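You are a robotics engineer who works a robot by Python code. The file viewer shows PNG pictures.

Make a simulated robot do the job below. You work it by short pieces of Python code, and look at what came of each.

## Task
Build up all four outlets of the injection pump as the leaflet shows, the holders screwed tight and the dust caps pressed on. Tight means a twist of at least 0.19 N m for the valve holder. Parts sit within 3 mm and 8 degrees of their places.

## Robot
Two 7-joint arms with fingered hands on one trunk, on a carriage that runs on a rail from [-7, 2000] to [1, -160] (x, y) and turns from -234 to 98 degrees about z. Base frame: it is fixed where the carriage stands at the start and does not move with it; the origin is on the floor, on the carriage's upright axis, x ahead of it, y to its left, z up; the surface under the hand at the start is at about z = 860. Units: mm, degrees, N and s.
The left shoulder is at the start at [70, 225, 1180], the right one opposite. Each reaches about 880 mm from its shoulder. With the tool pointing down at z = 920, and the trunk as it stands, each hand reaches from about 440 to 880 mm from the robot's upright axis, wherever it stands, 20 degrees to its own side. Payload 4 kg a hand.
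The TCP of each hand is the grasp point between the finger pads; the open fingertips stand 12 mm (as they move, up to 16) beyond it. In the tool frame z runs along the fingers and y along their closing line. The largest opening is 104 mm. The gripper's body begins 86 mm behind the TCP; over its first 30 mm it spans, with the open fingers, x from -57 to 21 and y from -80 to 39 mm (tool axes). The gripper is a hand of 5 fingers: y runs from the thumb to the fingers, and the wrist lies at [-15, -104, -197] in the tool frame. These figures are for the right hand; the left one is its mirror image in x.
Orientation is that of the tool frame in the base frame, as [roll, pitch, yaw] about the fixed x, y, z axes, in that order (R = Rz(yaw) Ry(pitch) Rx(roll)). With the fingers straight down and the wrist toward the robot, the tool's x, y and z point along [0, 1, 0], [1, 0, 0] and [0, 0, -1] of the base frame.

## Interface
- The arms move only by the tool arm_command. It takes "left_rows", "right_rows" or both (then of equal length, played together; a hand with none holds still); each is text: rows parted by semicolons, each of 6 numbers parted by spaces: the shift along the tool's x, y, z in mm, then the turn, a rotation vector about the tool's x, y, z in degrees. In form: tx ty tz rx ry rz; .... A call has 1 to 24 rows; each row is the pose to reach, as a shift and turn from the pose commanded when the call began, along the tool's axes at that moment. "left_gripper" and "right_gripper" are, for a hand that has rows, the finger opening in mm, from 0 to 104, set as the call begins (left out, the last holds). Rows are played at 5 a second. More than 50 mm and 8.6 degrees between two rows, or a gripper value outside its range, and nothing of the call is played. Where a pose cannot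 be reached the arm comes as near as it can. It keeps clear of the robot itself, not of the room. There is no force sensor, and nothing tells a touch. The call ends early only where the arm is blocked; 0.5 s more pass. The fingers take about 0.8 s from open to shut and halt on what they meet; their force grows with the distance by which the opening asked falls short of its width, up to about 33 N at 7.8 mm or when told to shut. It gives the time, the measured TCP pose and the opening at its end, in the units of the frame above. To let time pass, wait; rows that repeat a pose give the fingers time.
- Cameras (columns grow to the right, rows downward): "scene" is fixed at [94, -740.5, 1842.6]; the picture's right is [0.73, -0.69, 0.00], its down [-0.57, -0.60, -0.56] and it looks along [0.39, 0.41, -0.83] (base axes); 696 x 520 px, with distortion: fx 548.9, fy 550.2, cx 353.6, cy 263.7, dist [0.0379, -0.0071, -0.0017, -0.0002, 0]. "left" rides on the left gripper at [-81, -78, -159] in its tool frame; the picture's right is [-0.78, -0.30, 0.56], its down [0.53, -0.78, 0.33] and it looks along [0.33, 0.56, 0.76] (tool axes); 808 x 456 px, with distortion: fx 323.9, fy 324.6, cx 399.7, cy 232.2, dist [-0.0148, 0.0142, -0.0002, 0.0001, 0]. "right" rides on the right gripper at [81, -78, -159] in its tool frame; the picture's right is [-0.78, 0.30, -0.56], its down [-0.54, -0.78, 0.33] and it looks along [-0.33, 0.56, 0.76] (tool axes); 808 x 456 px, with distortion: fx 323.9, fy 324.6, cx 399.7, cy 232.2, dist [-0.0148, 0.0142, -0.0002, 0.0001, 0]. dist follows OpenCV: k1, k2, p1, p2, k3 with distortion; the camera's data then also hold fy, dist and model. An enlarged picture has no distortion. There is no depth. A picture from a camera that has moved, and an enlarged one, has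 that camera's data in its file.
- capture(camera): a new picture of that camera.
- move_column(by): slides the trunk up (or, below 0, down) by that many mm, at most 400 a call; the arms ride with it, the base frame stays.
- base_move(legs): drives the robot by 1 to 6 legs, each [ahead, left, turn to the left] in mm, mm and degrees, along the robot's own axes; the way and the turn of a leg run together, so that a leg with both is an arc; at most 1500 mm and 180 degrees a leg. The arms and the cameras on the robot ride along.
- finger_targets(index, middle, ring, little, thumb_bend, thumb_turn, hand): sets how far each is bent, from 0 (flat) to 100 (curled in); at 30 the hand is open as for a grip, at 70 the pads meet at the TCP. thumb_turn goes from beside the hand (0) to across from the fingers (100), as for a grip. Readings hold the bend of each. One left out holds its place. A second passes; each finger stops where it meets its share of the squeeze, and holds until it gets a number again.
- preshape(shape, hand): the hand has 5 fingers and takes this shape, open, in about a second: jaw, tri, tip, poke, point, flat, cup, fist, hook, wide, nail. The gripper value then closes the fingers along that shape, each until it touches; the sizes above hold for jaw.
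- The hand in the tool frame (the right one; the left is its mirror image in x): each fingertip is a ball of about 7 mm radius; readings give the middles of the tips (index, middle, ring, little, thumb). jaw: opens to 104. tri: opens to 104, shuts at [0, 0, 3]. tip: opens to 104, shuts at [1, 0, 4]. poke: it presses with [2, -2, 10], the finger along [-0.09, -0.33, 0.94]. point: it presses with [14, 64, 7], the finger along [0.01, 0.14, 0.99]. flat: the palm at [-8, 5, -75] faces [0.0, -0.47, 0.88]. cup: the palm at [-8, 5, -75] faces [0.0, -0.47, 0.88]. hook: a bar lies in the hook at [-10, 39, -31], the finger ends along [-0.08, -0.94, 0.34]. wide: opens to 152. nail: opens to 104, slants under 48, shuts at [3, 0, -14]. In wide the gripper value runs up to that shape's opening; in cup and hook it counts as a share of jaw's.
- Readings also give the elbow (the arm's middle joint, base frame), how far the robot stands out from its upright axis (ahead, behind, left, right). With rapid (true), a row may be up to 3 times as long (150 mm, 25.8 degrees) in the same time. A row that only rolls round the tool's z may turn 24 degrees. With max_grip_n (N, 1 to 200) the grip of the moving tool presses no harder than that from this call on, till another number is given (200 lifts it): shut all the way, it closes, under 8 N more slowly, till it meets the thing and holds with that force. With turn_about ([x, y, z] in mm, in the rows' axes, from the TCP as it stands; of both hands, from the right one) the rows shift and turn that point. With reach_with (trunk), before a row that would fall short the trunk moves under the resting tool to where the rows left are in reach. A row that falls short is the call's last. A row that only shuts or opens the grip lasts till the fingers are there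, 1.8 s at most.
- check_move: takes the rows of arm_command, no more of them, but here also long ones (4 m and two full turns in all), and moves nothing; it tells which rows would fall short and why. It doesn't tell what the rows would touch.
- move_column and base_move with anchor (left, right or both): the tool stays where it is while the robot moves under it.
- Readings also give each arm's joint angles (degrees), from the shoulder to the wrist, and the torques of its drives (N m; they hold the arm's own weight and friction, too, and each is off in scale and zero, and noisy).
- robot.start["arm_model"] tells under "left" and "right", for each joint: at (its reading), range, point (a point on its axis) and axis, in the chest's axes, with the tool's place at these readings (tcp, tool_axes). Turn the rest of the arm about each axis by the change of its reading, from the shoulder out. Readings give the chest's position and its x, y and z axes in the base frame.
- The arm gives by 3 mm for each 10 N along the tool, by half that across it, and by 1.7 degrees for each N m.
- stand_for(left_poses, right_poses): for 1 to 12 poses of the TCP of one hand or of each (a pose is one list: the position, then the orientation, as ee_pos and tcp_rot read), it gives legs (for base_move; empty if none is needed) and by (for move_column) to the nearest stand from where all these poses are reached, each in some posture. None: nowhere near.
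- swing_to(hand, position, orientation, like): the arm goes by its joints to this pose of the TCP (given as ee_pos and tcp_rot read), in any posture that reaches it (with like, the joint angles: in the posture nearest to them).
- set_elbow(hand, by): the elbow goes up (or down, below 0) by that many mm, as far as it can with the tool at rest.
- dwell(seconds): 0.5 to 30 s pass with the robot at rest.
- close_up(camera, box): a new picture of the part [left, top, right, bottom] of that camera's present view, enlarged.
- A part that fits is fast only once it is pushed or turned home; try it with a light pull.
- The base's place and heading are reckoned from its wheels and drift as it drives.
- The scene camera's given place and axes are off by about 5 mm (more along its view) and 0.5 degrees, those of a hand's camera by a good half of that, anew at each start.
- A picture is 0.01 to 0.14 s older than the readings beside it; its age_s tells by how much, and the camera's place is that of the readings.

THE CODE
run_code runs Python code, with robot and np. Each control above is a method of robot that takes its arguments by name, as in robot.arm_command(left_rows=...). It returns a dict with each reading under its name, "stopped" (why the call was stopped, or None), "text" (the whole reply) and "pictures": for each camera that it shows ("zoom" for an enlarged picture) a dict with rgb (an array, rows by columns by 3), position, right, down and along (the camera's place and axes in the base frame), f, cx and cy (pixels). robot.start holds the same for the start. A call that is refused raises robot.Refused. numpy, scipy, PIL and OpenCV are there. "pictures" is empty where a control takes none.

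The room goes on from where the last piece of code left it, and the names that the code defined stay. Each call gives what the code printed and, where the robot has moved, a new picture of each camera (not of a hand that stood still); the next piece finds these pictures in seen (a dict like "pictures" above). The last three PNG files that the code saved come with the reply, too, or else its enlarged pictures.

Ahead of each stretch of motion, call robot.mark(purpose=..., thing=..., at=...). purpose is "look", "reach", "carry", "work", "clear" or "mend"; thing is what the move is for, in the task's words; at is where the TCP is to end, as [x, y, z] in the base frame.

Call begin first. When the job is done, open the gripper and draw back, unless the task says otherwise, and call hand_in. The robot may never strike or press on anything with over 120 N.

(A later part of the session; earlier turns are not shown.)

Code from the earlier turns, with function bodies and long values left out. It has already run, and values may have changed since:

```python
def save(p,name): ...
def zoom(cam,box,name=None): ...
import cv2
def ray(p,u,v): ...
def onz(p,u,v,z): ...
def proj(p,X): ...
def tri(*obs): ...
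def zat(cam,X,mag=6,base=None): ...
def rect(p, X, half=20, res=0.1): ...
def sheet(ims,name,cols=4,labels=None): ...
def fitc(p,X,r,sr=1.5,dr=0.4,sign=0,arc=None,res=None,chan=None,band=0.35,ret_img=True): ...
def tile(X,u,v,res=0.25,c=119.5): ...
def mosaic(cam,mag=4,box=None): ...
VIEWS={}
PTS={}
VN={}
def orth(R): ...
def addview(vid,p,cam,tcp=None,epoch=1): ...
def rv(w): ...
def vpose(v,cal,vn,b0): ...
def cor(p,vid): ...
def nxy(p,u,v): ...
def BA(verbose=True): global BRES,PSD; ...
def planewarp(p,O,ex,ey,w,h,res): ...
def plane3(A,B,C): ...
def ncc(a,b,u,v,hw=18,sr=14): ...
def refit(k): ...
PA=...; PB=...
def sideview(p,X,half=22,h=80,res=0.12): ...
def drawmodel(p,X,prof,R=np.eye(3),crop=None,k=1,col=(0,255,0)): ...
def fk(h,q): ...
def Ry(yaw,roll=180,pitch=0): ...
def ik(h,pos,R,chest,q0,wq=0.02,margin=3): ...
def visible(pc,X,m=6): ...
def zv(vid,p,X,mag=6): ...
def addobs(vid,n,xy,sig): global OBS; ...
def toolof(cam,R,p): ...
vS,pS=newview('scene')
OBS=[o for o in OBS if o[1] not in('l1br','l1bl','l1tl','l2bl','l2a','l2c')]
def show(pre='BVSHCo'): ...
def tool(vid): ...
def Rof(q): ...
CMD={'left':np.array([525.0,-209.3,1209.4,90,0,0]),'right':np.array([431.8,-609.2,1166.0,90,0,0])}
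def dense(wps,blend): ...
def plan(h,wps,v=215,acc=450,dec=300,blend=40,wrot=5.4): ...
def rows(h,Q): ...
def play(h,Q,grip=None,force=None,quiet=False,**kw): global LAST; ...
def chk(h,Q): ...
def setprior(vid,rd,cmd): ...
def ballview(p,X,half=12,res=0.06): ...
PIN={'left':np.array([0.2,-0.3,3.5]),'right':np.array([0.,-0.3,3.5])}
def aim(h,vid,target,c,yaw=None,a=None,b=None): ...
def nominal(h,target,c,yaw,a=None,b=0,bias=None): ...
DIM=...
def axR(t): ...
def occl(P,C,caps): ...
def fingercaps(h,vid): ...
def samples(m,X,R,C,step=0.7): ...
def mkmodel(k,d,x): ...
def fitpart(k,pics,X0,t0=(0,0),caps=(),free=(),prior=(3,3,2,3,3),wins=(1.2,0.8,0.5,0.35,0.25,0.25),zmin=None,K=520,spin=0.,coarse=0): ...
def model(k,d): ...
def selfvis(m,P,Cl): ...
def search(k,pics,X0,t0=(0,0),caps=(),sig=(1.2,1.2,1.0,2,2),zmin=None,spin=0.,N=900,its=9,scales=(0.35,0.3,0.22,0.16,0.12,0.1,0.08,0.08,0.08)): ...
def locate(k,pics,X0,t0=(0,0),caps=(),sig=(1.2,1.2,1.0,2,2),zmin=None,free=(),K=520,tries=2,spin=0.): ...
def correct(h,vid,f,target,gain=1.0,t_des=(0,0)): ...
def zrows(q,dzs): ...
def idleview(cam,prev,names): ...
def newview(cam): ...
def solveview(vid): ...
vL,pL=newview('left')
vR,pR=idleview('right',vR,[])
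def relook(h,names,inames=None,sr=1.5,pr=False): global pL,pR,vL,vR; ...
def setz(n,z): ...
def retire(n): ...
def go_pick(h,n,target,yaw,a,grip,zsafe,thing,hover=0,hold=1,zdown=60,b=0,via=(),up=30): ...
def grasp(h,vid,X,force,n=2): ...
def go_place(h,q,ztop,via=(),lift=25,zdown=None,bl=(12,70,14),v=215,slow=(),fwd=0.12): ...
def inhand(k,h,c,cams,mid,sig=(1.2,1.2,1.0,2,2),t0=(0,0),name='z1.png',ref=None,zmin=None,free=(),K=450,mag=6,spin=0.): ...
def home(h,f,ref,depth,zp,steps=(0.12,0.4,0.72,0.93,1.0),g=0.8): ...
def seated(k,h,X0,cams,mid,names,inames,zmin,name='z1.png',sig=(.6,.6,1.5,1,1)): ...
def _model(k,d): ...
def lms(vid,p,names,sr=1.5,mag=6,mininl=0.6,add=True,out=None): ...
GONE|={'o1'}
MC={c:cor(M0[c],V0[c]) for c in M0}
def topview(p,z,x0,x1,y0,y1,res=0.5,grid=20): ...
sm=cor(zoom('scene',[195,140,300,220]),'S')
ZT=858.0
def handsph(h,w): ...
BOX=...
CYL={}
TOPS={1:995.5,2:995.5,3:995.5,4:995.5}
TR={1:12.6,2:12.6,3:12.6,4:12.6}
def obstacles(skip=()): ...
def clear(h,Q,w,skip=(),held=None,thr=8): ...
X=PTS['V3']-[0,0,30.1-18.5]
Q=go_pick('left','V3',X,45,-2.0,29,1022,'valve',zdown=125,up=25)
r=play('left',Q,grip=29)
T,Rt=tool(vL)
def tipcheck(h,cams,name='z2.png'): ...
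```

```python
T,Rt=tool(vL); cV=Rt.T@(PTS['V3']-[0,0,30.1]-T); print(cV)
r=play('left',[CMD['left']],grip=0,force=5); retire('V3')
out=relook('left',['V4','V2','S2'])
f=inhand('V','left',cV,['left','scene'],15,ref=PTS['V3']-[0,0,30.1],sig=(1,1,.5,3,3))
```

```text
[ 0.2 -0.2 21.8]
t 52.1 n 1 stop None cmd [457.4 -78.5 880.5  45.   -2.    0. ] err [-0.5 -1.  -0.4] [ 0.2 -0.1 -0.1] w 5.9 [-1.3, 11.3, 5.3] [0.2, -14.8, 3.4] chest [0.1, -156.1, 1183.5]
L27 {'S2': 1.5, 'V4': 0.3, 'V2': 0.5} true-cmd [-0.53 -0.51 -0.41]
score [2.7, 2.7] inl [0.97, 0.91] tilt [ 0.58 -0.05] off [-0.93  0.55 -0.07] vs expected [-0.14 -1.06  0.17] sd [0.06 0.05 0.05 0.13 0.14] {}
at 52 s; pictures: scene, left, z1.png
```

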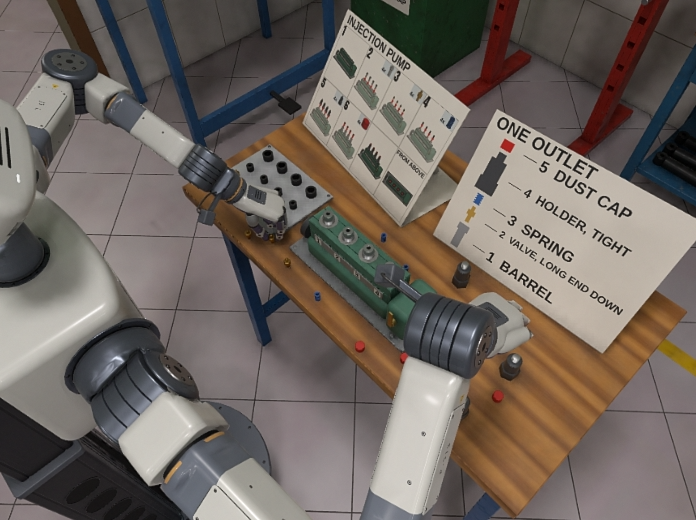

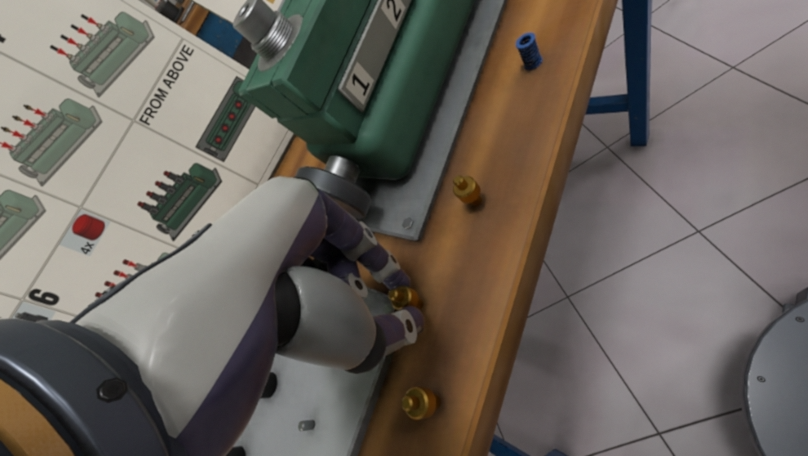

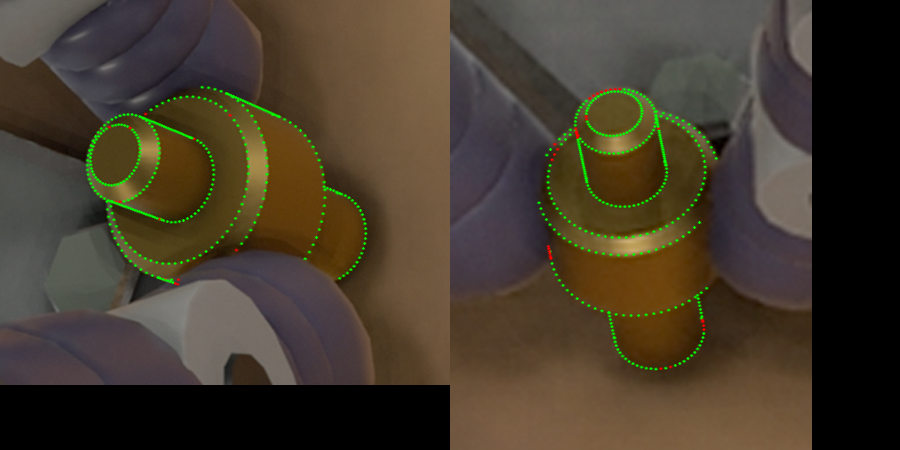

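```python
def idleview(cam,prev,names=None):
    vid,p=newview(cam)
    if vid!=prev and 'Rraw' not in VIEWS[vid]:
        v=VIEWS[vid]; o=VIEWS[prev]; v['R']=o['R'].copy(); v['p']=o['p'].copy(); v['tcp']=o['tcp'].copy()
        N=rv(VN[prev][3:]); v['R']=v['R']@N.T; v['p']=v['tcp']+N@(v['p']-v['tcp'])+VN[prev][:3]; v['tcp']=v['tcp']+VN[prev][:3]
        v['sig']=np.array([.6,.6,.6,.08,.08,.08]); v['Rraw']=np.array(p['along'])
    return vid,p
vR,pR=idleview('right',vR); out=([],[])
lms(vR,pR,['b3','b4','C1','C2','C3','S3','H2','H4'],out=out); print(out[1])
BA(False); show('bo'); print(tool(vR)[0]-CMD['right'][:3])
T,Rt=tool(vL); cV=Rt.T@(f['X']-T); tV=f['t'].copy()
BIAS=np.array([-0.3,0.4,0.0])
q=nominal('left',PTS['b4']+[0,0,4],cV,45,a=-2.0,bias=BIAS)
Q=go_place('left',q,1042,fwd=0.06); print(Q[:,:3].T)
clear('left',Q,14,held=(18.5,4))
robot.mark(purpose='carry',thing='valve',at=(q[:3]-[0,0,15]).tolist())
r=play('left',Q)
out=relook('left',['b3','b4','C1','C2','S3'],['b3','b4','C1','C2'],pr=True)
f=inhand('V','left',cV,['left','right'],12,ref=PTS['b4'],sig=(1,1,.8,2,2),t0=tV)
```

```text
['R28 C1 r8.48 i1.00', 'R28 C2 r8.49 i1.00', 'R28 C3 r8.48 i0.79', 'R28 S3 r3.64 i1.00', 'R28 H2 r6.95 i0.80', 'R28 H4 r6.97 i0.74', 'R28 b3 i0.92', 'R28 b4 i0.86']
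b1 [ 531.3 -190.1  995.9] b2 [ 532.2 -248.8  995.9] b3 [ 532.4 -306.4  995.9] b4 [ 532.2 -364.2  995.9]
o1 [ 531.8 -190.3  984. ] o2 [ 531.9 -248.3  984. ] o3 [ 532.1 -306.4  983.9] o4 [ 532.3 -364.4  984. ]
[ 0.6 -0.2  0.5]
[[ 457.4  457.8  459.2  461.4  468.3  478.6  489.4  500.1  510.8  519.9  527.   532.   533.   533. ]
 [ -78.5  -80.1  -85.2  -93.6 -119.7 -158.9 -199.7 -240.6 -281.  -315.5 -342.6 -361.5 -365.  -365. ]
 [ 890.7  918.2  959.  1000.2 1031.7 1041.9 1042.  1042.  1042.  1042.  1042.  1038.7 1027.  1022.1]]
clearance: ['table-held 0.5@0.0', 'tray-held -0.7@0.0', 'out4-held 4.6@14.0']
t 55.3 n 14 stop None cmd [ 533.  -365.  1022.1   45.    -2.     0. ] err [ 0.4 -2.3 -1.2] [ 0.1 -0.3 -0. ] w 7.2 [-1.2, 9.6, 3.2] [0.2, -14.8, 3.4] chest [0.4, -156.4, 1181.2]
L29 {'C1': 0.8, 'C2': 0.8, 'S3': 1.0, 'b3': 3.6, 'b4': 1.2} true-cmd [ 0.13 -0.26 -0.27]
R30 {'C1': 0.1, 'C2': 0.0, 'b3': 0.2, 'b4': 0.2}
['L29 C1 r8.46 i1.00', 'L29 C2 r8.47 i1.00', 'L29 S3 r3.62 i1.00', 'L29 b3 i0.92', 'L29 b4 i0.80', 'R30 C1 r8.48 i1.00', 'R30 C2 r8.49 i1.00', 'R30 b3 i0.67', 'R30 b4 i0.79']
score [2.46, 2.46] inl [0.92, 0.55] tilt [-0.51 -1.26] off [ 0.56 -0.95  4.64] vs expected [-0.15  0.37 -0.9 ] sd [0.07 0.05 0.06 0.12 0.17] {}
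at 55 s; pictures: scene, left, z1.png
```

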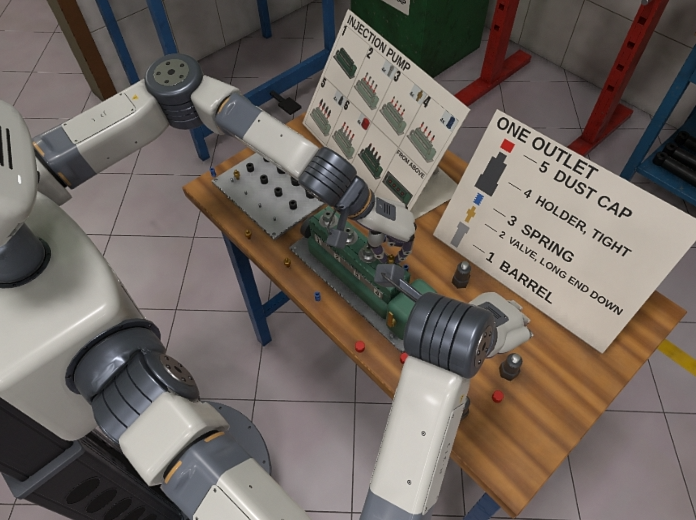

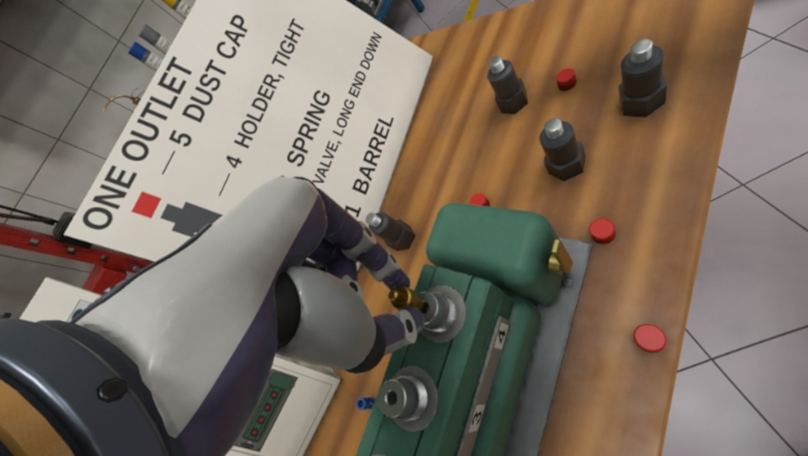

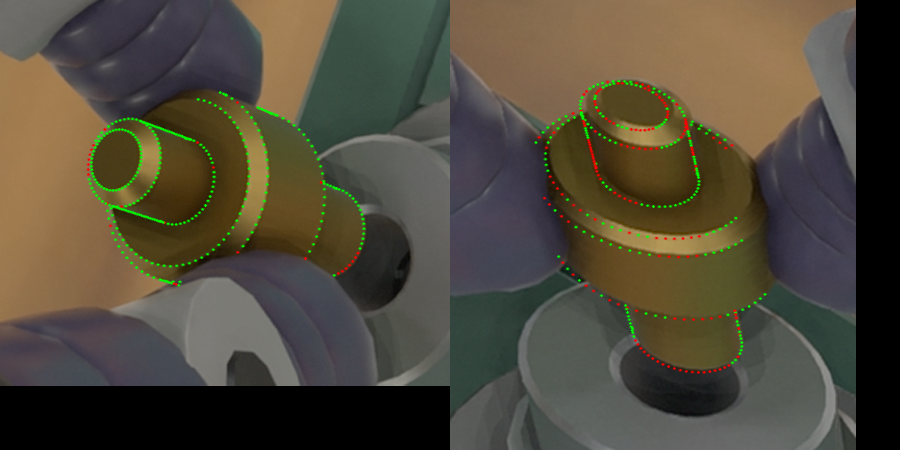

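```python
BA(False); print({k:round(float(np.linalg.norm(v)),1) for k,v in BRES.items() if k[0] in(vL,vR) or k[1] in('b3','b4')}); show('b')
def register(z,n):
    o=[o for o in OBS if o[0]==z['vid'] and o[1]==n]
    if not o: return z
    z=dict(z); uv=proj(z,PTS[n])[0]; m=o[0][2]/z['fs']*z['f']+[z['cx'],z['cy']]; z['cx']+=m[0]-uv[0]; z['cy']+=m[1]-uv[1]; return z
def inhand(k,h,c,cams,mid,sig=(1.2,1.2,1.0,2,2),t0=(0,0),name='z1.png',ref=None,zmin=None,free=(),K=450,mag=6,spin=0.,reg=None):
    vid=vL if h=='left' else vR; T,Rt=tool(vid); X0=T+Rt@c
    pics=[zv(*{'left':(vL,pL),'right':(vR,pR),'scene':('S',pS)}[cm],X0+[0,0,mid],mag if cm!='scene' else 8) for cm in cams]
    if reg: pics=[register(z,reg) for z in pics]
    f=locate(k,pics,X0,t0,caps=fingercaps(h,vid),sig=sig,zmin=zmin,free=free,K=K,spin=spin); f['pics']=pics
    with np.printoptions(precision=2): print('score',f['score'],'inl',f['inl'],'tilt',f['t'],'off',f['X']-(ref if ref is not None else 0),'vs expected',Rt.T@(f['X']-X0),'sd',f['sd'][:5],{a:float(b) for a,b in f['dims'].items()})
    sheet(f['ims'],name,len(cams)); return f
f=inhand('V','left',cV,['left','right'],12,ref=PTS['b4'],sig=(1,1,.8,2,2),t0=tV,reg='b4')
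```

```text
{('S', 'b3'): 0.3, ('L23', 'b3'): 0.8, ('L24', 'b3'): 0.2, ('L25', 'b3'): 0.0, ('R28', 'b3'): 0.1, ('R28', 'b4'): 0.1, ('L29', 'C1'): 0.7, ('L29', 'C2'): 0.8, ('L29', 'S3'): 0.9, ('L29', 'b3'): 2.0, ('L29', 'b4'): 0.5, ('R30', 'C1'): 0.2, ('R30', 'C2'): 0.1, ('R30', 'b3'): 0.1, ('R30', 'b4'): 0.1}
b1 [ 531.4 -190.1  995.8] b2 [ 532.2 -248.8  995.8] b3 [ 532.4 -306.4  995.8] b4 [ 532.2 -364.2  995.8]
score [2.82, 2.82] inl [0.92, 0.63] tilt [-0.39 -0.74] off [ 0.67 -0.98  4.65] vs expected [-0.11  0.38 -0.74] sd [0.06 0.05 0.06 0.12 0.14] {}
at 55 s; pictures: z1.png
```

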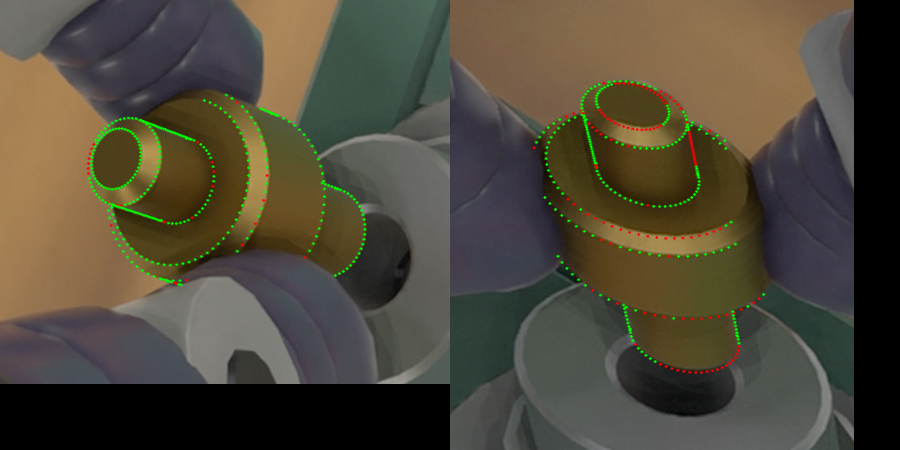

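```python
q,c=correct('left',vL,f,PTS['b4'],gain=0); print(q,c)
r=play('left',zrows(q,[3.5,2,0.3,-1.5,-4]))
out=relook('left',['b3','b4','C1','C2'],['b3','b4','C1'],pr=True)
f=inhand('V','left',c,['left','right'],15,ref=PTS['b4'],sig=(.8,.8,1.5,2,2),t0=f['t'],zmin=PTS['b4'][2],K=350)
```

```text
[ 532.3 -364.1 1017.5   45.    -2.     0. ] [-0.1 -1.  21.4]
t 56.5 n 5 stop None cmd [ 532.3 -364.1 1013.5   45.    -2.     0. ] err [ 0.8  0.2 -0.8] [ 0.1 -0.2 -0. ] w 7.2 [-1.2, 9.6, 3.2] [0.2, -14.8, 3.4] chest [0.4, -156.6, 1181.1]
L31 {'C1': 0.7, 'C2': 0.7, 'b3': 0.6, 'b4': 0.3} true-cmd [ 0.28  0.21 -0.19]
R32 {'C1': 0.1, 'b4': 0.0}
['L31 C1 r8.47 i1.00', 'L31 C2 r8.46 i0.97', 'L31 b3 i0.94', 'L31 b4 i0.76', 'R32 C1 r8.48 i1.00', 'R32 b3 i0.47 X', 'R32 b4 i0.71']
score [3.06, 3.06] inl [0.94, 0.9] tilt [-0.73 -0.82] off [-0.09  0.38 -3.98] vs expected [-0.21 -0.13  0.04] sd [0.1  0.07 0.06 0.17 0.23] {}
at 57 s; pictures: scene, left, z1.png
```

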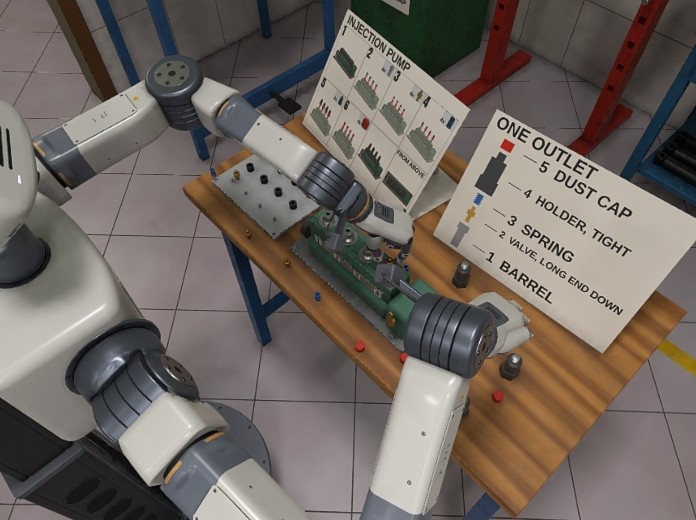

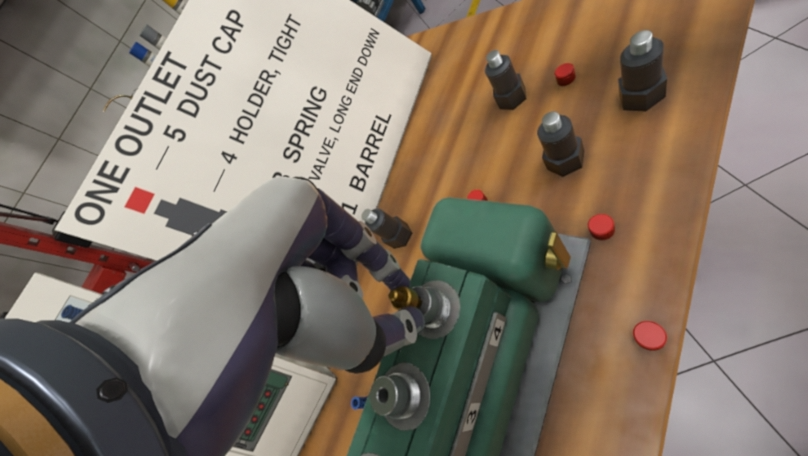

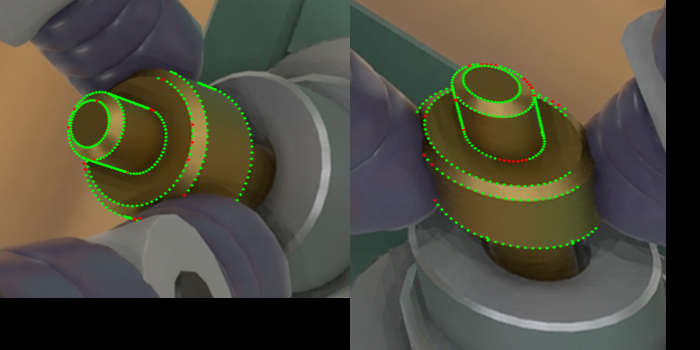

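```python
r=home('left',f,PTS['b4'],11.3,18,steps=(0.35,0.8,1.0),g=0.6)
TOPS[4]=1014
X=PTS['V4']-[0,0,30.1-18.5]
PIN['left']=np.array([-0.2,-0.4,3.5])
Q=go_pick('left','V4',X,72,-2.0,28,1040,'valve',zdown=130,up=28); print(Q[:,:4].T)
clear('left',Q,28,skip=('V4','out4'))
robot.mark(purpose='reach',thing='valve',at=Q[-1,:3].tolist())
r=play('left',Q,grip=28); print(r['left_joint angles'])
out=relook('left',['V4','V2','S2','C1'],['b3','C1','C2'],pr=True)
T,Rt=tool(vL); print(Rt.T@(X-T)-PIN['left'])
def checkseat(k,i,cams,dz,vis,name='z1.png',sig=(.6,.6,1.5,2,2)):
    X0=PTS['b%d'%i]+[0,0,dz]
    pics=[zv(*{'left':(vL,pL),'right':(vR,pR),'scene':('S',pS)}[cm],X0+[0,0,DIM[k]['L']*0.7],6 if cm!='scene' else 8) for cm in cams]
    f=locate(k,pics,X0,sig=sig,zmin=X0[2]+DIM[k]['L']-vis,K=300)
    with np.printoptions(precision=2): print('seat',k,i,'inl',f['inl'],'tilt',f['t'],'off',f['X']-X0,'sd',f['sd'][:3])
    sheet(f['ims'],name,len(cams)); return f
g=checkseat('V',4,['right'],-12,17.5)
tipcheck('left',['left','scene'])
```

```text
t 57.2 n 3 stop None cmd [ 532.5 -364.4 1006.1   45.    -2.     0. ] err [-0.1  0.1  1.3] [-0.1 -0.2 -0.1] w 7.3 [-1.2, 9.6, 3.2] [0.2, -14.8, 3.4] chest [0.3, -156.5, 1181.2]
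[[ 532.5  532.5  529.3  514.   498.   482.1  466.2  451.5  442.7  441.1  441.1  441.1  441.1]
 [-364.4 -364.4 -356.9 -321.4 -284.5 -247.5 -210.6 -176.5 -156.2 -152.5 -152.5 -152.5 -152.5]
 [1006.1 1015.6 1037.4 1034.1 1029.  1023.9 1018.6 1003.2  969.9  932.3  904.5  887.4  880.9]
 [  45.    45.    46.    50.5   55.2   59.9   64.6   68.9   71.5   72.    72.    72.    72. ]]
clearance: []
t 61.0 n 13 stop None cmd [ 441.1 -152.5  880.9   72.    -2.     0. ] err [-0.2  1.8  0.1] [-0.1 -0.1  0.2] w 29.1 [0.7, 21.7, 3.6] [0.1, -21.8, 2.6] chest [-0.3, -156.1, 1179.9]
[89.2, 26.1, -110.4, 126.0, -144.0, 73.7, -84.0]
L33 {'S2': 1.9, 'V4': 0.7} true-cmd [0.24 0.32 1.17]
R34 {'C1': 0.5, 'C2': 0.9, 'b3': 0.3}
['L33 S2 r3.61 i1.00', 'L33 V4 i0.98', 'R34 C1 r8.45 i1.00', 'R34 C2 r8.46 i1.00', 'R34 b3 i0.92']
[-0.4 -0.4  1.6]
seat V 4 inl [0.93] tilt [0.1  0.08] off [-0.39  0.34 -1.36] sd [0.19 0.18 0.36]
at 61 s; pictures: scene, left, z1.png, z2.png
```

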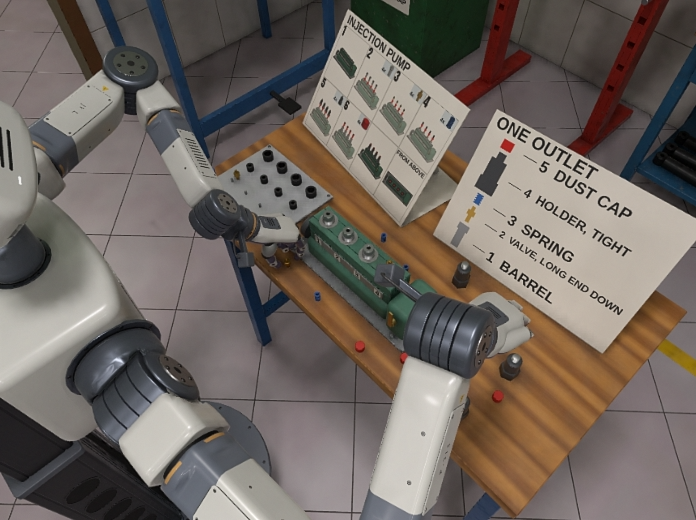

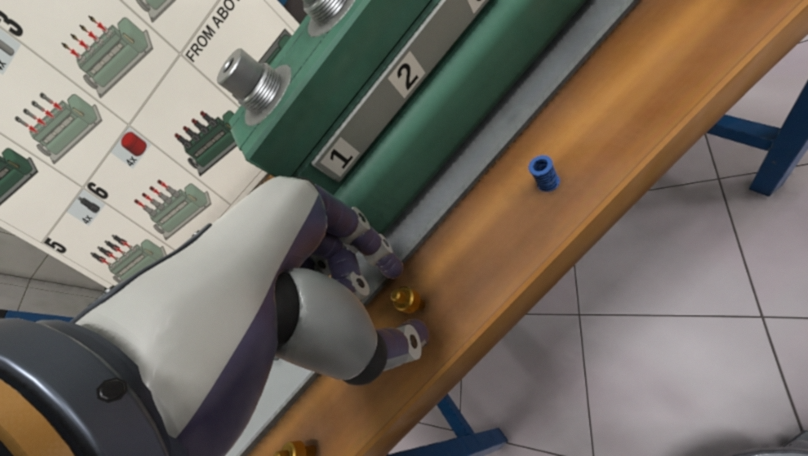

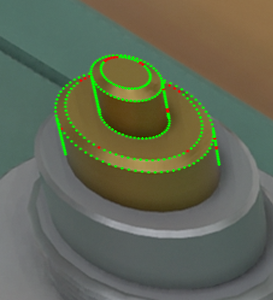

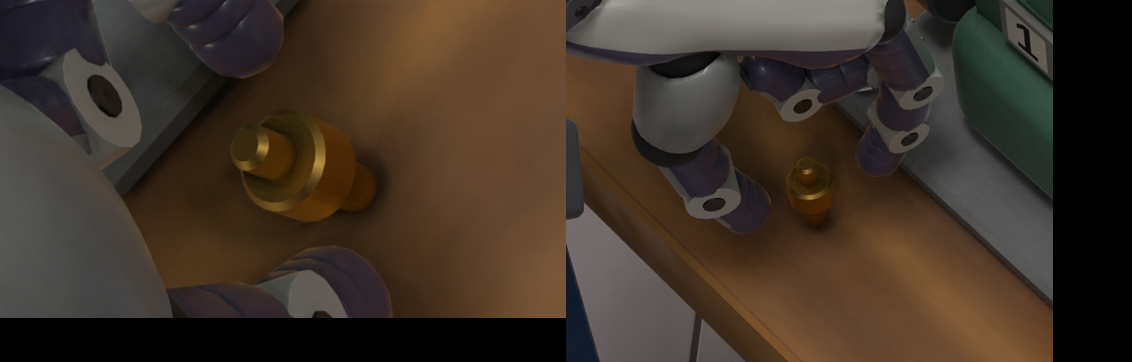

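```python
def pick_and_carry(h,n,X,k,zp,i,hover,force,ztop,yaw,thing,names,inames,cams,bias=None,held=(18.5,4),nrows=2,fwd=0.06,w=14,reg=None,target=None,skip=(),drop=15,sig=(1.2,1.2,.8,2.5,2.5)):
    global cH
    vid=vL if h=='left' else vR
    r=grasp(h,vid,X,force,n=nrows); retire(n)
    cH=PIN[h]+rv([-CMD[h][4],-CMD[h][5],0])@np.array([0,0,zp])
    target=PTS['b%d'%i] if target is None else target
    q=nominal(h,target+[0,0,hover],cH,yaw,a=CMD[h][4],b=CMD[h][5],bias=BIAS if bias is None else bias)
    Q=go_place(h,q,ztop,fwd=fwd); clear(h,Q,w,held=held,skip=('table',)+tuple(skip))
    robot.mark(purpose='carry',thing=thing,at=(q[:3]-[0,0,drop]).tolist())
    r=play(h,Q)
    relook(h,names,inames,pr=True)
    return inhand(k,h,cH,cams,DIM[k]['L']*0.4,ref=target,sig=sig,reg=reg)
BIAS=np.array([0.,0.1,0.0])
f=pick_and_carry('left','V4',X,'V',18.5,3,4,5,1042,45,'valve',['b2','b3','C1','C2','S2'],['b3','C1','C2'],['left','right','scene'],reg='b3')
```

```text
corr [-0.4 -0.3 -1.6]
t 61.8 n 2 stop None cmd [ 440.7 -152.8  879.3   72.    -2.     0. ] err [-1.2  0.6 -0.7] [-0.1 -0.1  0.2] w 9.1 [-0.8, 14.0, 3.5] [-0.1, -12.9, 5.1] chest [-0.4, -155.9, 1179.7]
clearance: ['out3-held 4.3@12.0']
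t 64.8 n 12 stop None cmd [ 532.7 -306.6 1021.8   45.    -2.     0. ] err [-2.   0.6  0.7] [0.1 0.4 0.1] w 13.0 [-1.1, 13.1, 3.3] [-0.3, -11.4, 3.6] chest [-0.3, -156.1, 1179.7]
L35 {'C1': 0.6, 'C2': 0.4, 'S2': 0.7, 'b2': 0.3, 'b3': 0.5} true-cmd [-0.46  0.24  0.19]
R36 {'C1': 0.4, 'C2': 0.4, 'b3': 0.2}
['L35 C1 r8.48 i1.00', 'L35 C2 r8.50 i0.74', 'L35 S2 r3.73 i0.91', 'L35 b2 i0.91', 'L35 b3 i0.85', 'R36 C1 r8.50 i1.00', 'R36 C2 r8.50 i1.00', 'R36 b3 i0.89']
score [2.84, 2.84] inl [0.95, 0.96, 0.87] tilt [2.85 2.12] off [ 0.08 -1.19  7.85] vs expected [-0.48  1.53 -3.61] sd [0.05 0.04 0.03 0.09 0.11] {}
at 65 s; pictures: scene, left, z1.png
```

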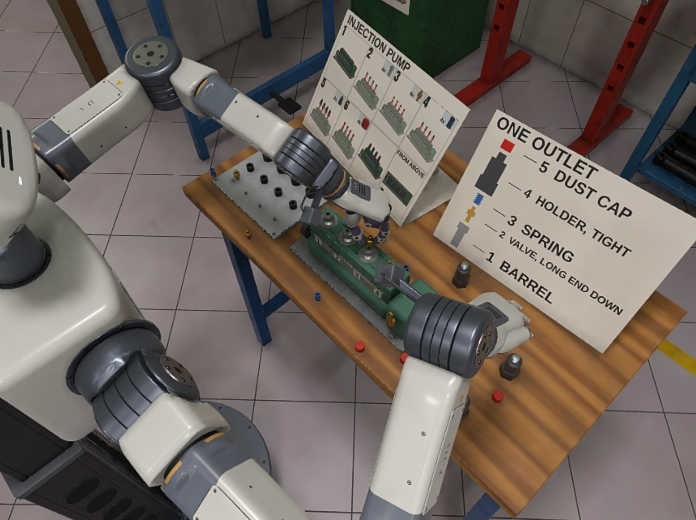

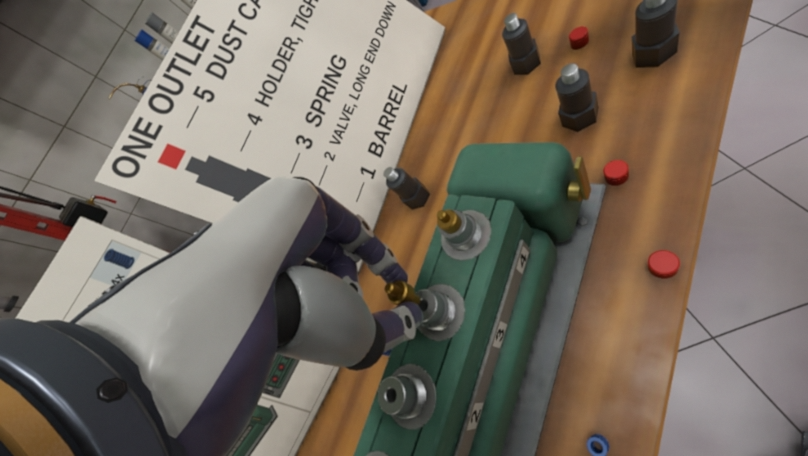

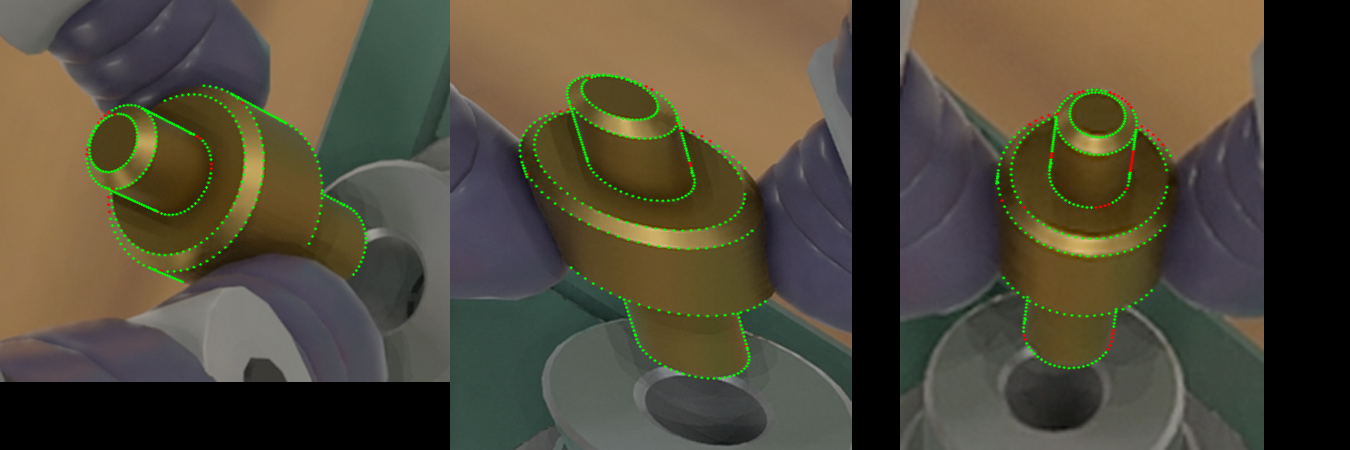

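```python
q,c=correct('left',vL,f,PTS['b3'],gain=0.85); print(q,c)
r=play('left',zrows(q,[6.5,4.5,3,2.2]))
out=relook('left',['b2','b3','C1','S2'],['b3','C1','C2'])
f=inhand('V','left',c,['left','right','scene'],12,ref=PTS['b3'],sig=(1,1,.8,2,2),reg='b3',K=330)
```

```text
[ 532.1 -304.6 1013.9   45.    -5.    -0.4] [-0.7  0.5 18.4]
t 65.8 n 4 stop None cmd [ 532.1 -304.6 1016.1   45.    -5.    -0.4] err [-0.1  1.1  0.1] [0.  0.1 0.2] w 13.0 [-1.1, 13.1, 3.3] [-0.3, -11.4, 3.6] chest [-0.4, -155.8, 1179.7]
L37 {'C1': 0.4, 'b2': 0.4, 'b3': 0.3} true-cmd [-0.08  0.22  0.24]
R38 {'C1': 0.2, 'C2': 0.0, 'b3': 0.1}
score [3.14, 3.14] inl [0.98, 0.96, 0.89] tilt [0.35 0.16] off [ 0.51 -0.05  2.07] vs expected [0.04 0.04 0.19] sd [0.04 0.04 0.03 0.09 0.1 ] {}
at 66 s; pictures: scene, left, z1.png
```

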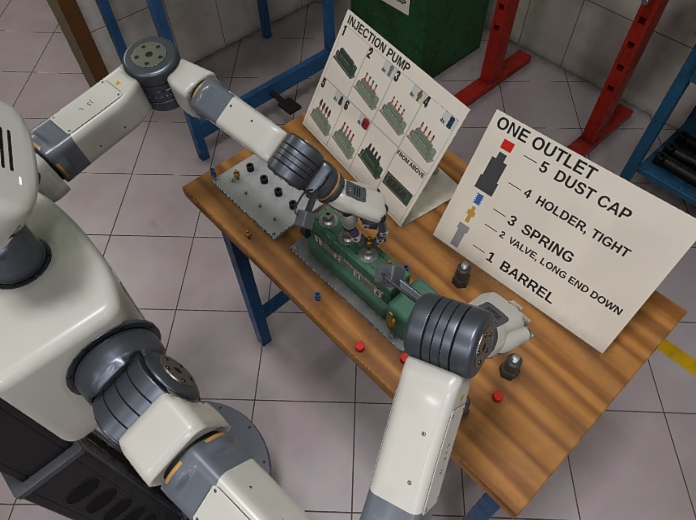

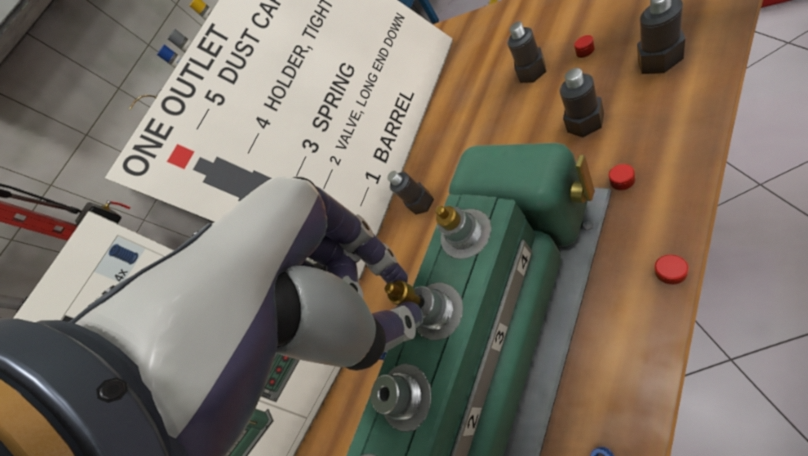

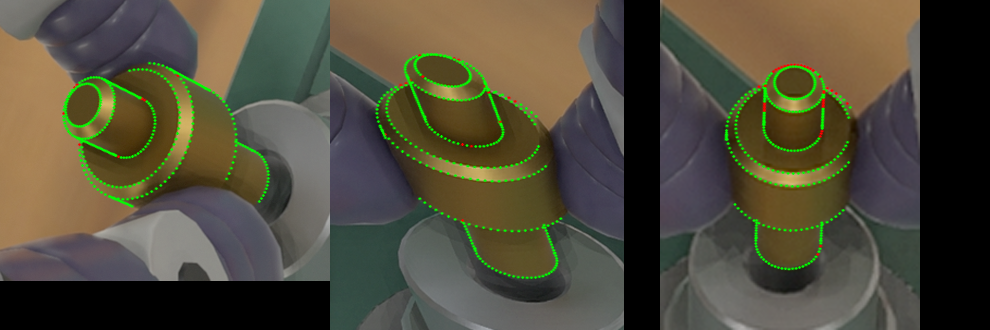

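```python
q,c=correct('left',vL,f,PTS['b3'],gain=0)
r=play('left',zrows(q,[1.3,0,-2,-5,-7.7]))
out=relook('left',['b2','C1','S2'],['C1','C2'])
f=inhand('V','left',c,['left','right','scene'],18,ref=PTS['b3'],sig=(.6,.6,1.5,2,2),zmin=PTS['b3'][2],K=330)
```

```text
t 67.2 n 5 stop None cmd [ 531.6 -304.6 1006.3   45.    -5.    -0.4] err [-0.1 -0.5  1. ] [-0.1  0.   0. ] w 13.1 [-1.1, 13.1, 3.3] [-0.3, -11.4, 3.6] chest [-0.5, -155.9, 1179.7]
L39 {'C1': 0.3, 'b2': 0.2} true-cmd [-0.36 -0.39  0.35]
R40 {'C1': 0.1, 'C2': 0.1}
score [3.13, 3.13] inl [0.94, 0.98, 0.93] tilt [ 0.72 -0.22] off [-0.04 -0.5  -7.62] vs expected [0.26 0.09 0.04] sd [0.08 0.06 0.03 0.15 0.19] {}
at 67 s; pictures: scene, left, z1.png
```

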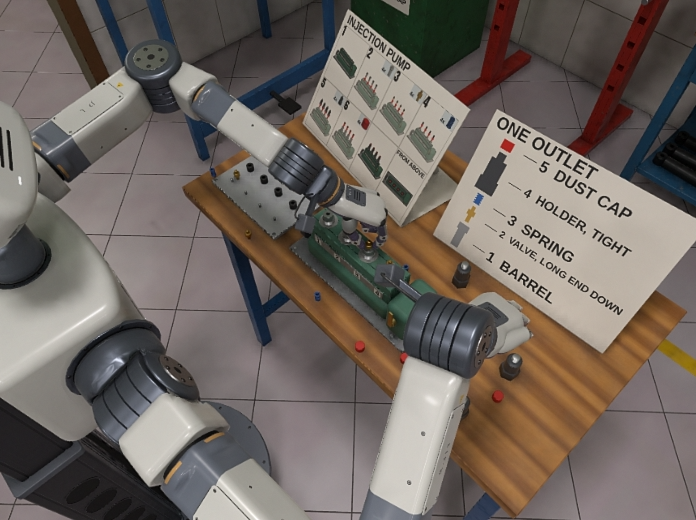

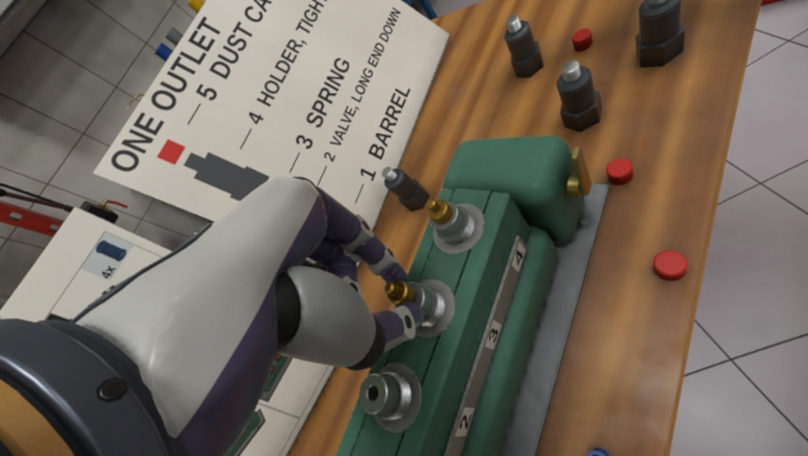

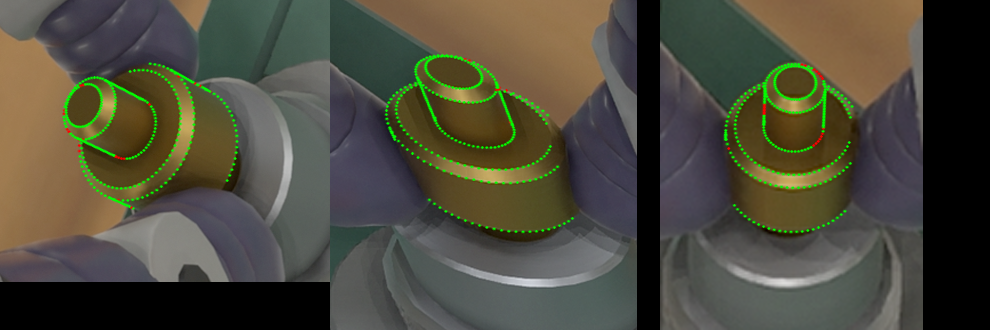

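```python
TOPS[3]=1014; TOPS[4]=1013
X=PTS['V2']-[0,0,30.1-18.7]
PIN['left']=np.array([-0.2,0.0,3.7])
Q=go_pick('left','V2',X,50,-2.0,28,1042,'valve',zdown=110,up=30,via=[[470,-150,1030,48,-2,0]]); print(Q[:,:4].T)
clear('left',Q,28,skip=('V2','out3'))
robot.mark(purpose='reach',thing='valve',at=Q[-1,:3].tolist())
r=play('left',Q,grip=28); print(r['left_joint angles'])
out=relook('left',['V2','S2','b1'],['C1','C2'],pr=True)
T,Rt=tool(vL); print(Rt.T@(X-T)-PIN['left'])
g=checkseat('V',3,['right','scene'],-13,17)
tipcheck('left',['left','scene'])
```

```text
[[ 531.6  531.6  528.4  513.6  498.3  483.   468.   453.4  439.4  428.8  425.4  425.3  425.3  425.3]
 [-304.6 -304.6 -296.7 -259.5 -221.  -182.5 -144.3 -106.6  -70.   -42.3  -33.3  -33.2  -33.2  -33.2]
 [1006.3 1016.3 1039.6 1038.5 1035.5 1031.9 1025.3 1015.5 1001.7  973.4  935.4  906.2  888.1  881.3]
 [  45.    45.    45.2   45.9   46.6   47.4   48.1   48.7   49.4   49.8   50.    50.    50.    50. ]]
clearance: []
t 71.1 n 14 stop None cmd [425.3 -33.2 881.3  50.   -2.    0. ] err [-0.3 -0.5 -1.6] [-0.  -0.  -0.1] w 29.8 [0.1, 21.2, 3.8] [1.1, -21.9, 3.3] chest [0.6, -156.4, 1177.2]
[83.7, 58.4, -106.0, 133.3, -137.8, 48.4, -128.1]
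L41 {'V2': 0.1} true-cmd [-0.6  -0.64 -0.99]
R42 {'C1': 0.1, 'C2': 0.1}
['L41 V2 i0.98', 'R42 C1 r8.48 i1.00', 'R42 C2 r8.49 i1.00']
[ 0.8 -0.1 -0.6]
seat V 3 inl [0.95, 0.85] tilt [ 0.01 -0.03] off [ 0.06 -0.3  -0.14] sd [0.12 0.14 0.18]
at 71 s; pictures: scene, left, z1.png, z2.png
```

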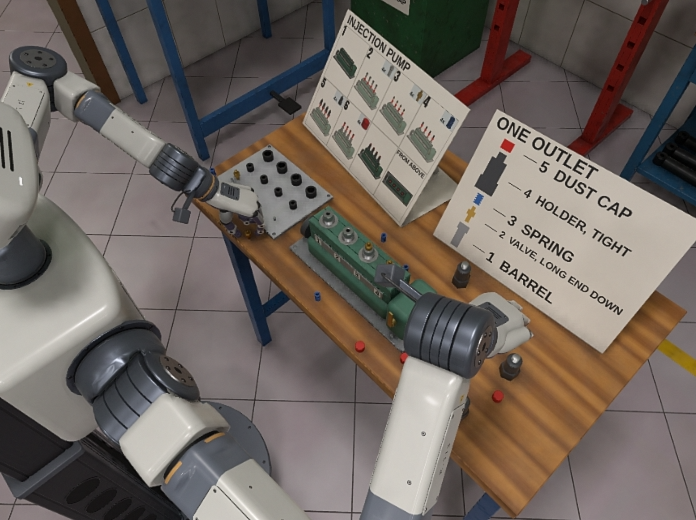

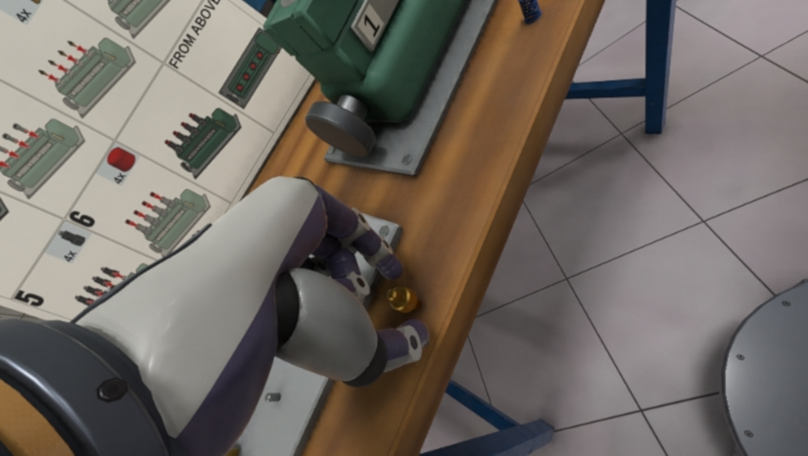

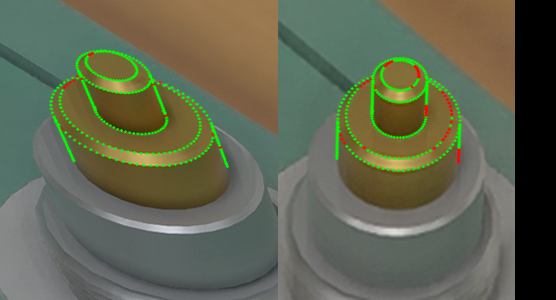

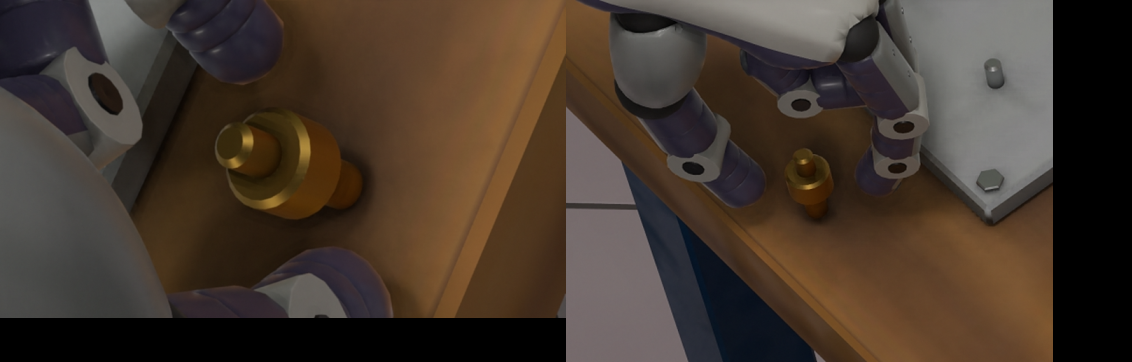

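```python
def grasp(h,vid,X,force,n=2):
    if n==0: return play(h,[CMD[h]],grip=0,force=force)
    q=aim(h,vid,X,PIN[h]); print('corr',q[:3]-CMD[h][:3])
    return play(h,[q]*n,grip=0,force=force)
PIN['left']=np.array([0.3,-0.5,3.3])
f=pick_and_carry('left','V2',X,'V',18.7,2,3.5,5,1042,45,'valve',['b1','b2','C1','C2','S2'],None,['left','scene'],reg='b2',nrows=0)
```

```text
t 72.6 n 1 stop None cmd [425.3 -33.2 881.3  50.   -2.    0. ] err [-0.2 -0.3 -1.5] [-0.  -0.  -0.1] w 12.6 [-1.0, 12.4, 4.0] [0.5, -13.0, 3.6] chest [0.6, -156.4, 1177.2]
clearance: ['out2-held 3.8@13.0']
t 75.6 n 13 stop None cmd [ 532.2 -249.4 1021.3   45.    -2.     0. ] err [-0.5  0.3 -2.3] [-0.1  0.1  0.2] w 12.6 [-1.0, 12.4, 4.0] [0.5, -13.0, 3.6] chest [0.2, -156.7, 1179.9]
L43 {'C1': 0.7, 'C2': 0.7, 'S2': 0.6, 'b1': 0.3, 'b2': 1.5} true-cmd [ 0.02 -0.33 -0.61]
['L43 C1 r8.46 i0.84', 'L43 C2 r8.57 i0.72', 'L43 S2 r3.77 i0.65', 'L43 b1 i0.87', 'L43 b2 i0.70']
score [3.03, 3.03] inl [0.95, 0.89] tilt [0.84 0.71] off [ 0.7  -0.92  4.32] vs expected [ 0.22  0.94 -1.41] sd [0.06 0.05 0.06 0.12 0.14] {}
at 76 s; pictures: scene, left, z1.png
```

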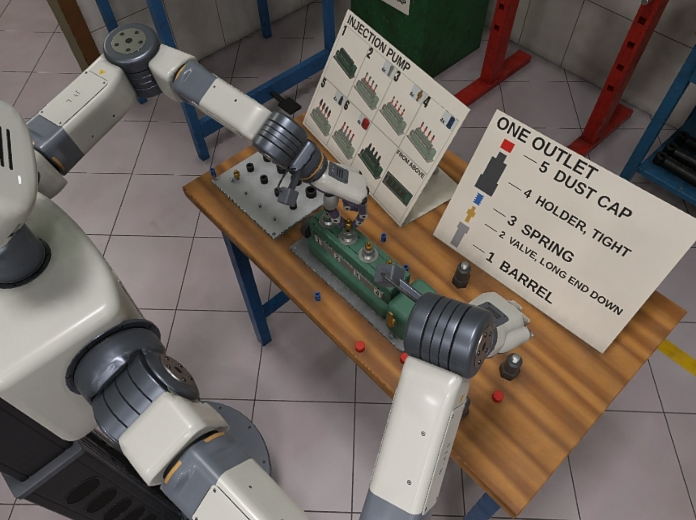

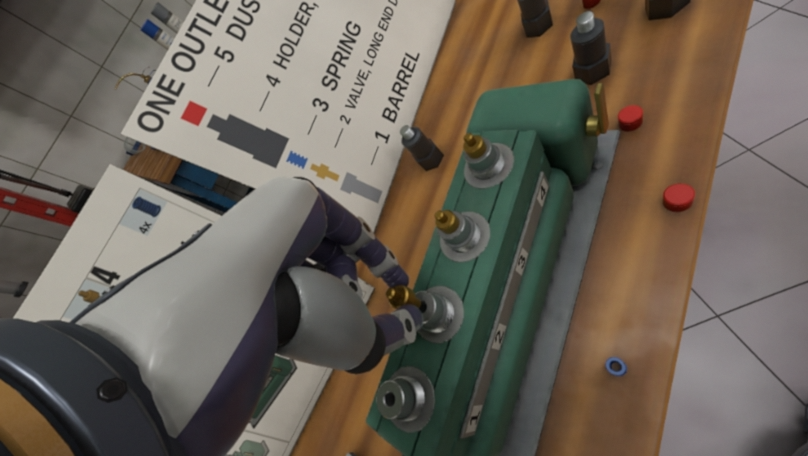

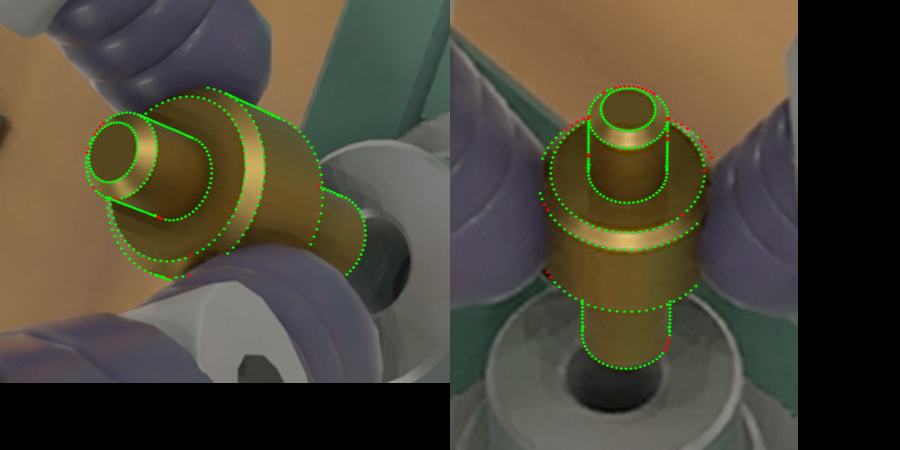

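```python
q,c=correct('left',vL,f,PTS['b2'],gain=0); d=q[2]-1006.6; print(d)
r=play('left',zrows(q,[3.2,1.6,0,-2,-5.5,-d+1,-d]))
out=relook('left',['b1','C1','S2'])
f=inhand('V','left',c,['left','scene'],18,ref=PTS['b2'],sig=(.6,.6,1.5,2,2),zmin=PTS['b2'][2],K=300,name='z3.png')
assert f['X'][2]-PTS['b2'][2]<-7 and min(f['inl'])>0.6
TOPS[2]=1014; TOPS[3]=1013
res=lms('S',pS,['V1'],sr=1.5); top=res['V1']['top']; print(PTS['V1'],top,res['V1']['inl'])
setz('V1',PTS['V2'][2]+10); print(PTS['V1'])
X=PTS['V1']-[0,0,30.1-18.9]
PIN['left']=np.array([0.,0.,3.9])
Q=go_pick('left','V1',X,66,-2.0,27,1042,'valve',zdown=70,up=30,via=[[520,-50,1025,57,-2,0]]); print(Q[:,:4].T)
clear('left',Q,27,skip=('V1','out2'))
robot.mark(purpose='reach',thing='valve',at=Q[-1,:3].tolist())
r=play('left',Q,grip=27); print(r['left_joint angles'])
out=relook('left',['V1','S1'],pr=True,sr=2)
T,Rt=tool(vL); print(Rt.T@(X-T)-PIN['left'])
g=checkseat('V',2,['scene'],-13,17)
tipcheck('left',['left','scene'])
```

```text
10.40218976740573
t 77.2 n 7 stop None cmd [ 531.6 -248.4 1006.6   45.    -2.     0. ] err [0.8 0.3 0.6] [-0.1  0.1 -0. ] w 13.0 [-1.0, 12.4, 4.0] [-0.7, -13.0, 2.3] chest [0.3, -156.8, 1179.9]
L44 {'C1': 0.4, 'b1': 0.4} true-cmd [-0.49  0.64 -0.11]
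score [3.12, 3.12] inl [0.97, 0.93] tilt [0.82 1.5 ] off [ -0.73   0.8  -10.23] vs expected [-0.32 -0.11  0.34] sd [0.12 0.08 0.07 0.19 0.26] {}
[510.  121.1 898.5] [510.  121.1 898.5] [0.81]
[510.  120.8 898.6]
[[ 531.6  531.6  531.   528.6  526.2  523.7  521.3  518.9  516.6  514.3  512.   510.3  510.1  510.1  510.1]
 [-248.4 -248.4 -238.6 -197.7 -155.8 -113.9  -72.2  -31.1    8.9   48.4   87.8  116.5  120.8  120.8  120.8]
 [1006.6 1016.9 1039.9 1037.7 1034.1 1030.5 1025.3 1016.2 1003.2  988.5  973.8  946.9  917.4  898.8  891.7]
 [  45.    45.    45.6   48.1   50.6   53.1   55.6   57.9   60.1   62.2   64.3   65.8   66.    66.    66. ]]
clearance: ['pin0-ttip 3.6@15.0']
t 81.4 n 15 stop None cmd [510.1 120.8 891.7  66.   -2.    0. ] err [ 0.3  2.5 -2.5] [ 0.2 -0.1 -0. ] w 29.9 [0.3, 21.1, 4.8] [0.1, -21.0, 2.9] chest [0.2, -157.4, 1181.6]
[87.8, 73.2, -105.8, 117.7, -120.9, 39.6, -145.5]
L45 {'S1': 1.0, 'V1': 1.0} true-cmd [ 0.82  2.   -1.25]
['L45 S1 r3.66 i0.94', 'L45 V1 i0.96']
[-2.2 -0.1 -0.9]
seat V 2 inl [0.86] tilt [-0.16  0.1 ] off [-0.82  0.77 -0.18] sd [0.2  0.22 0.41]
at 81 s; pictures: scene, left, z3.png, z1.png, z2.png
```

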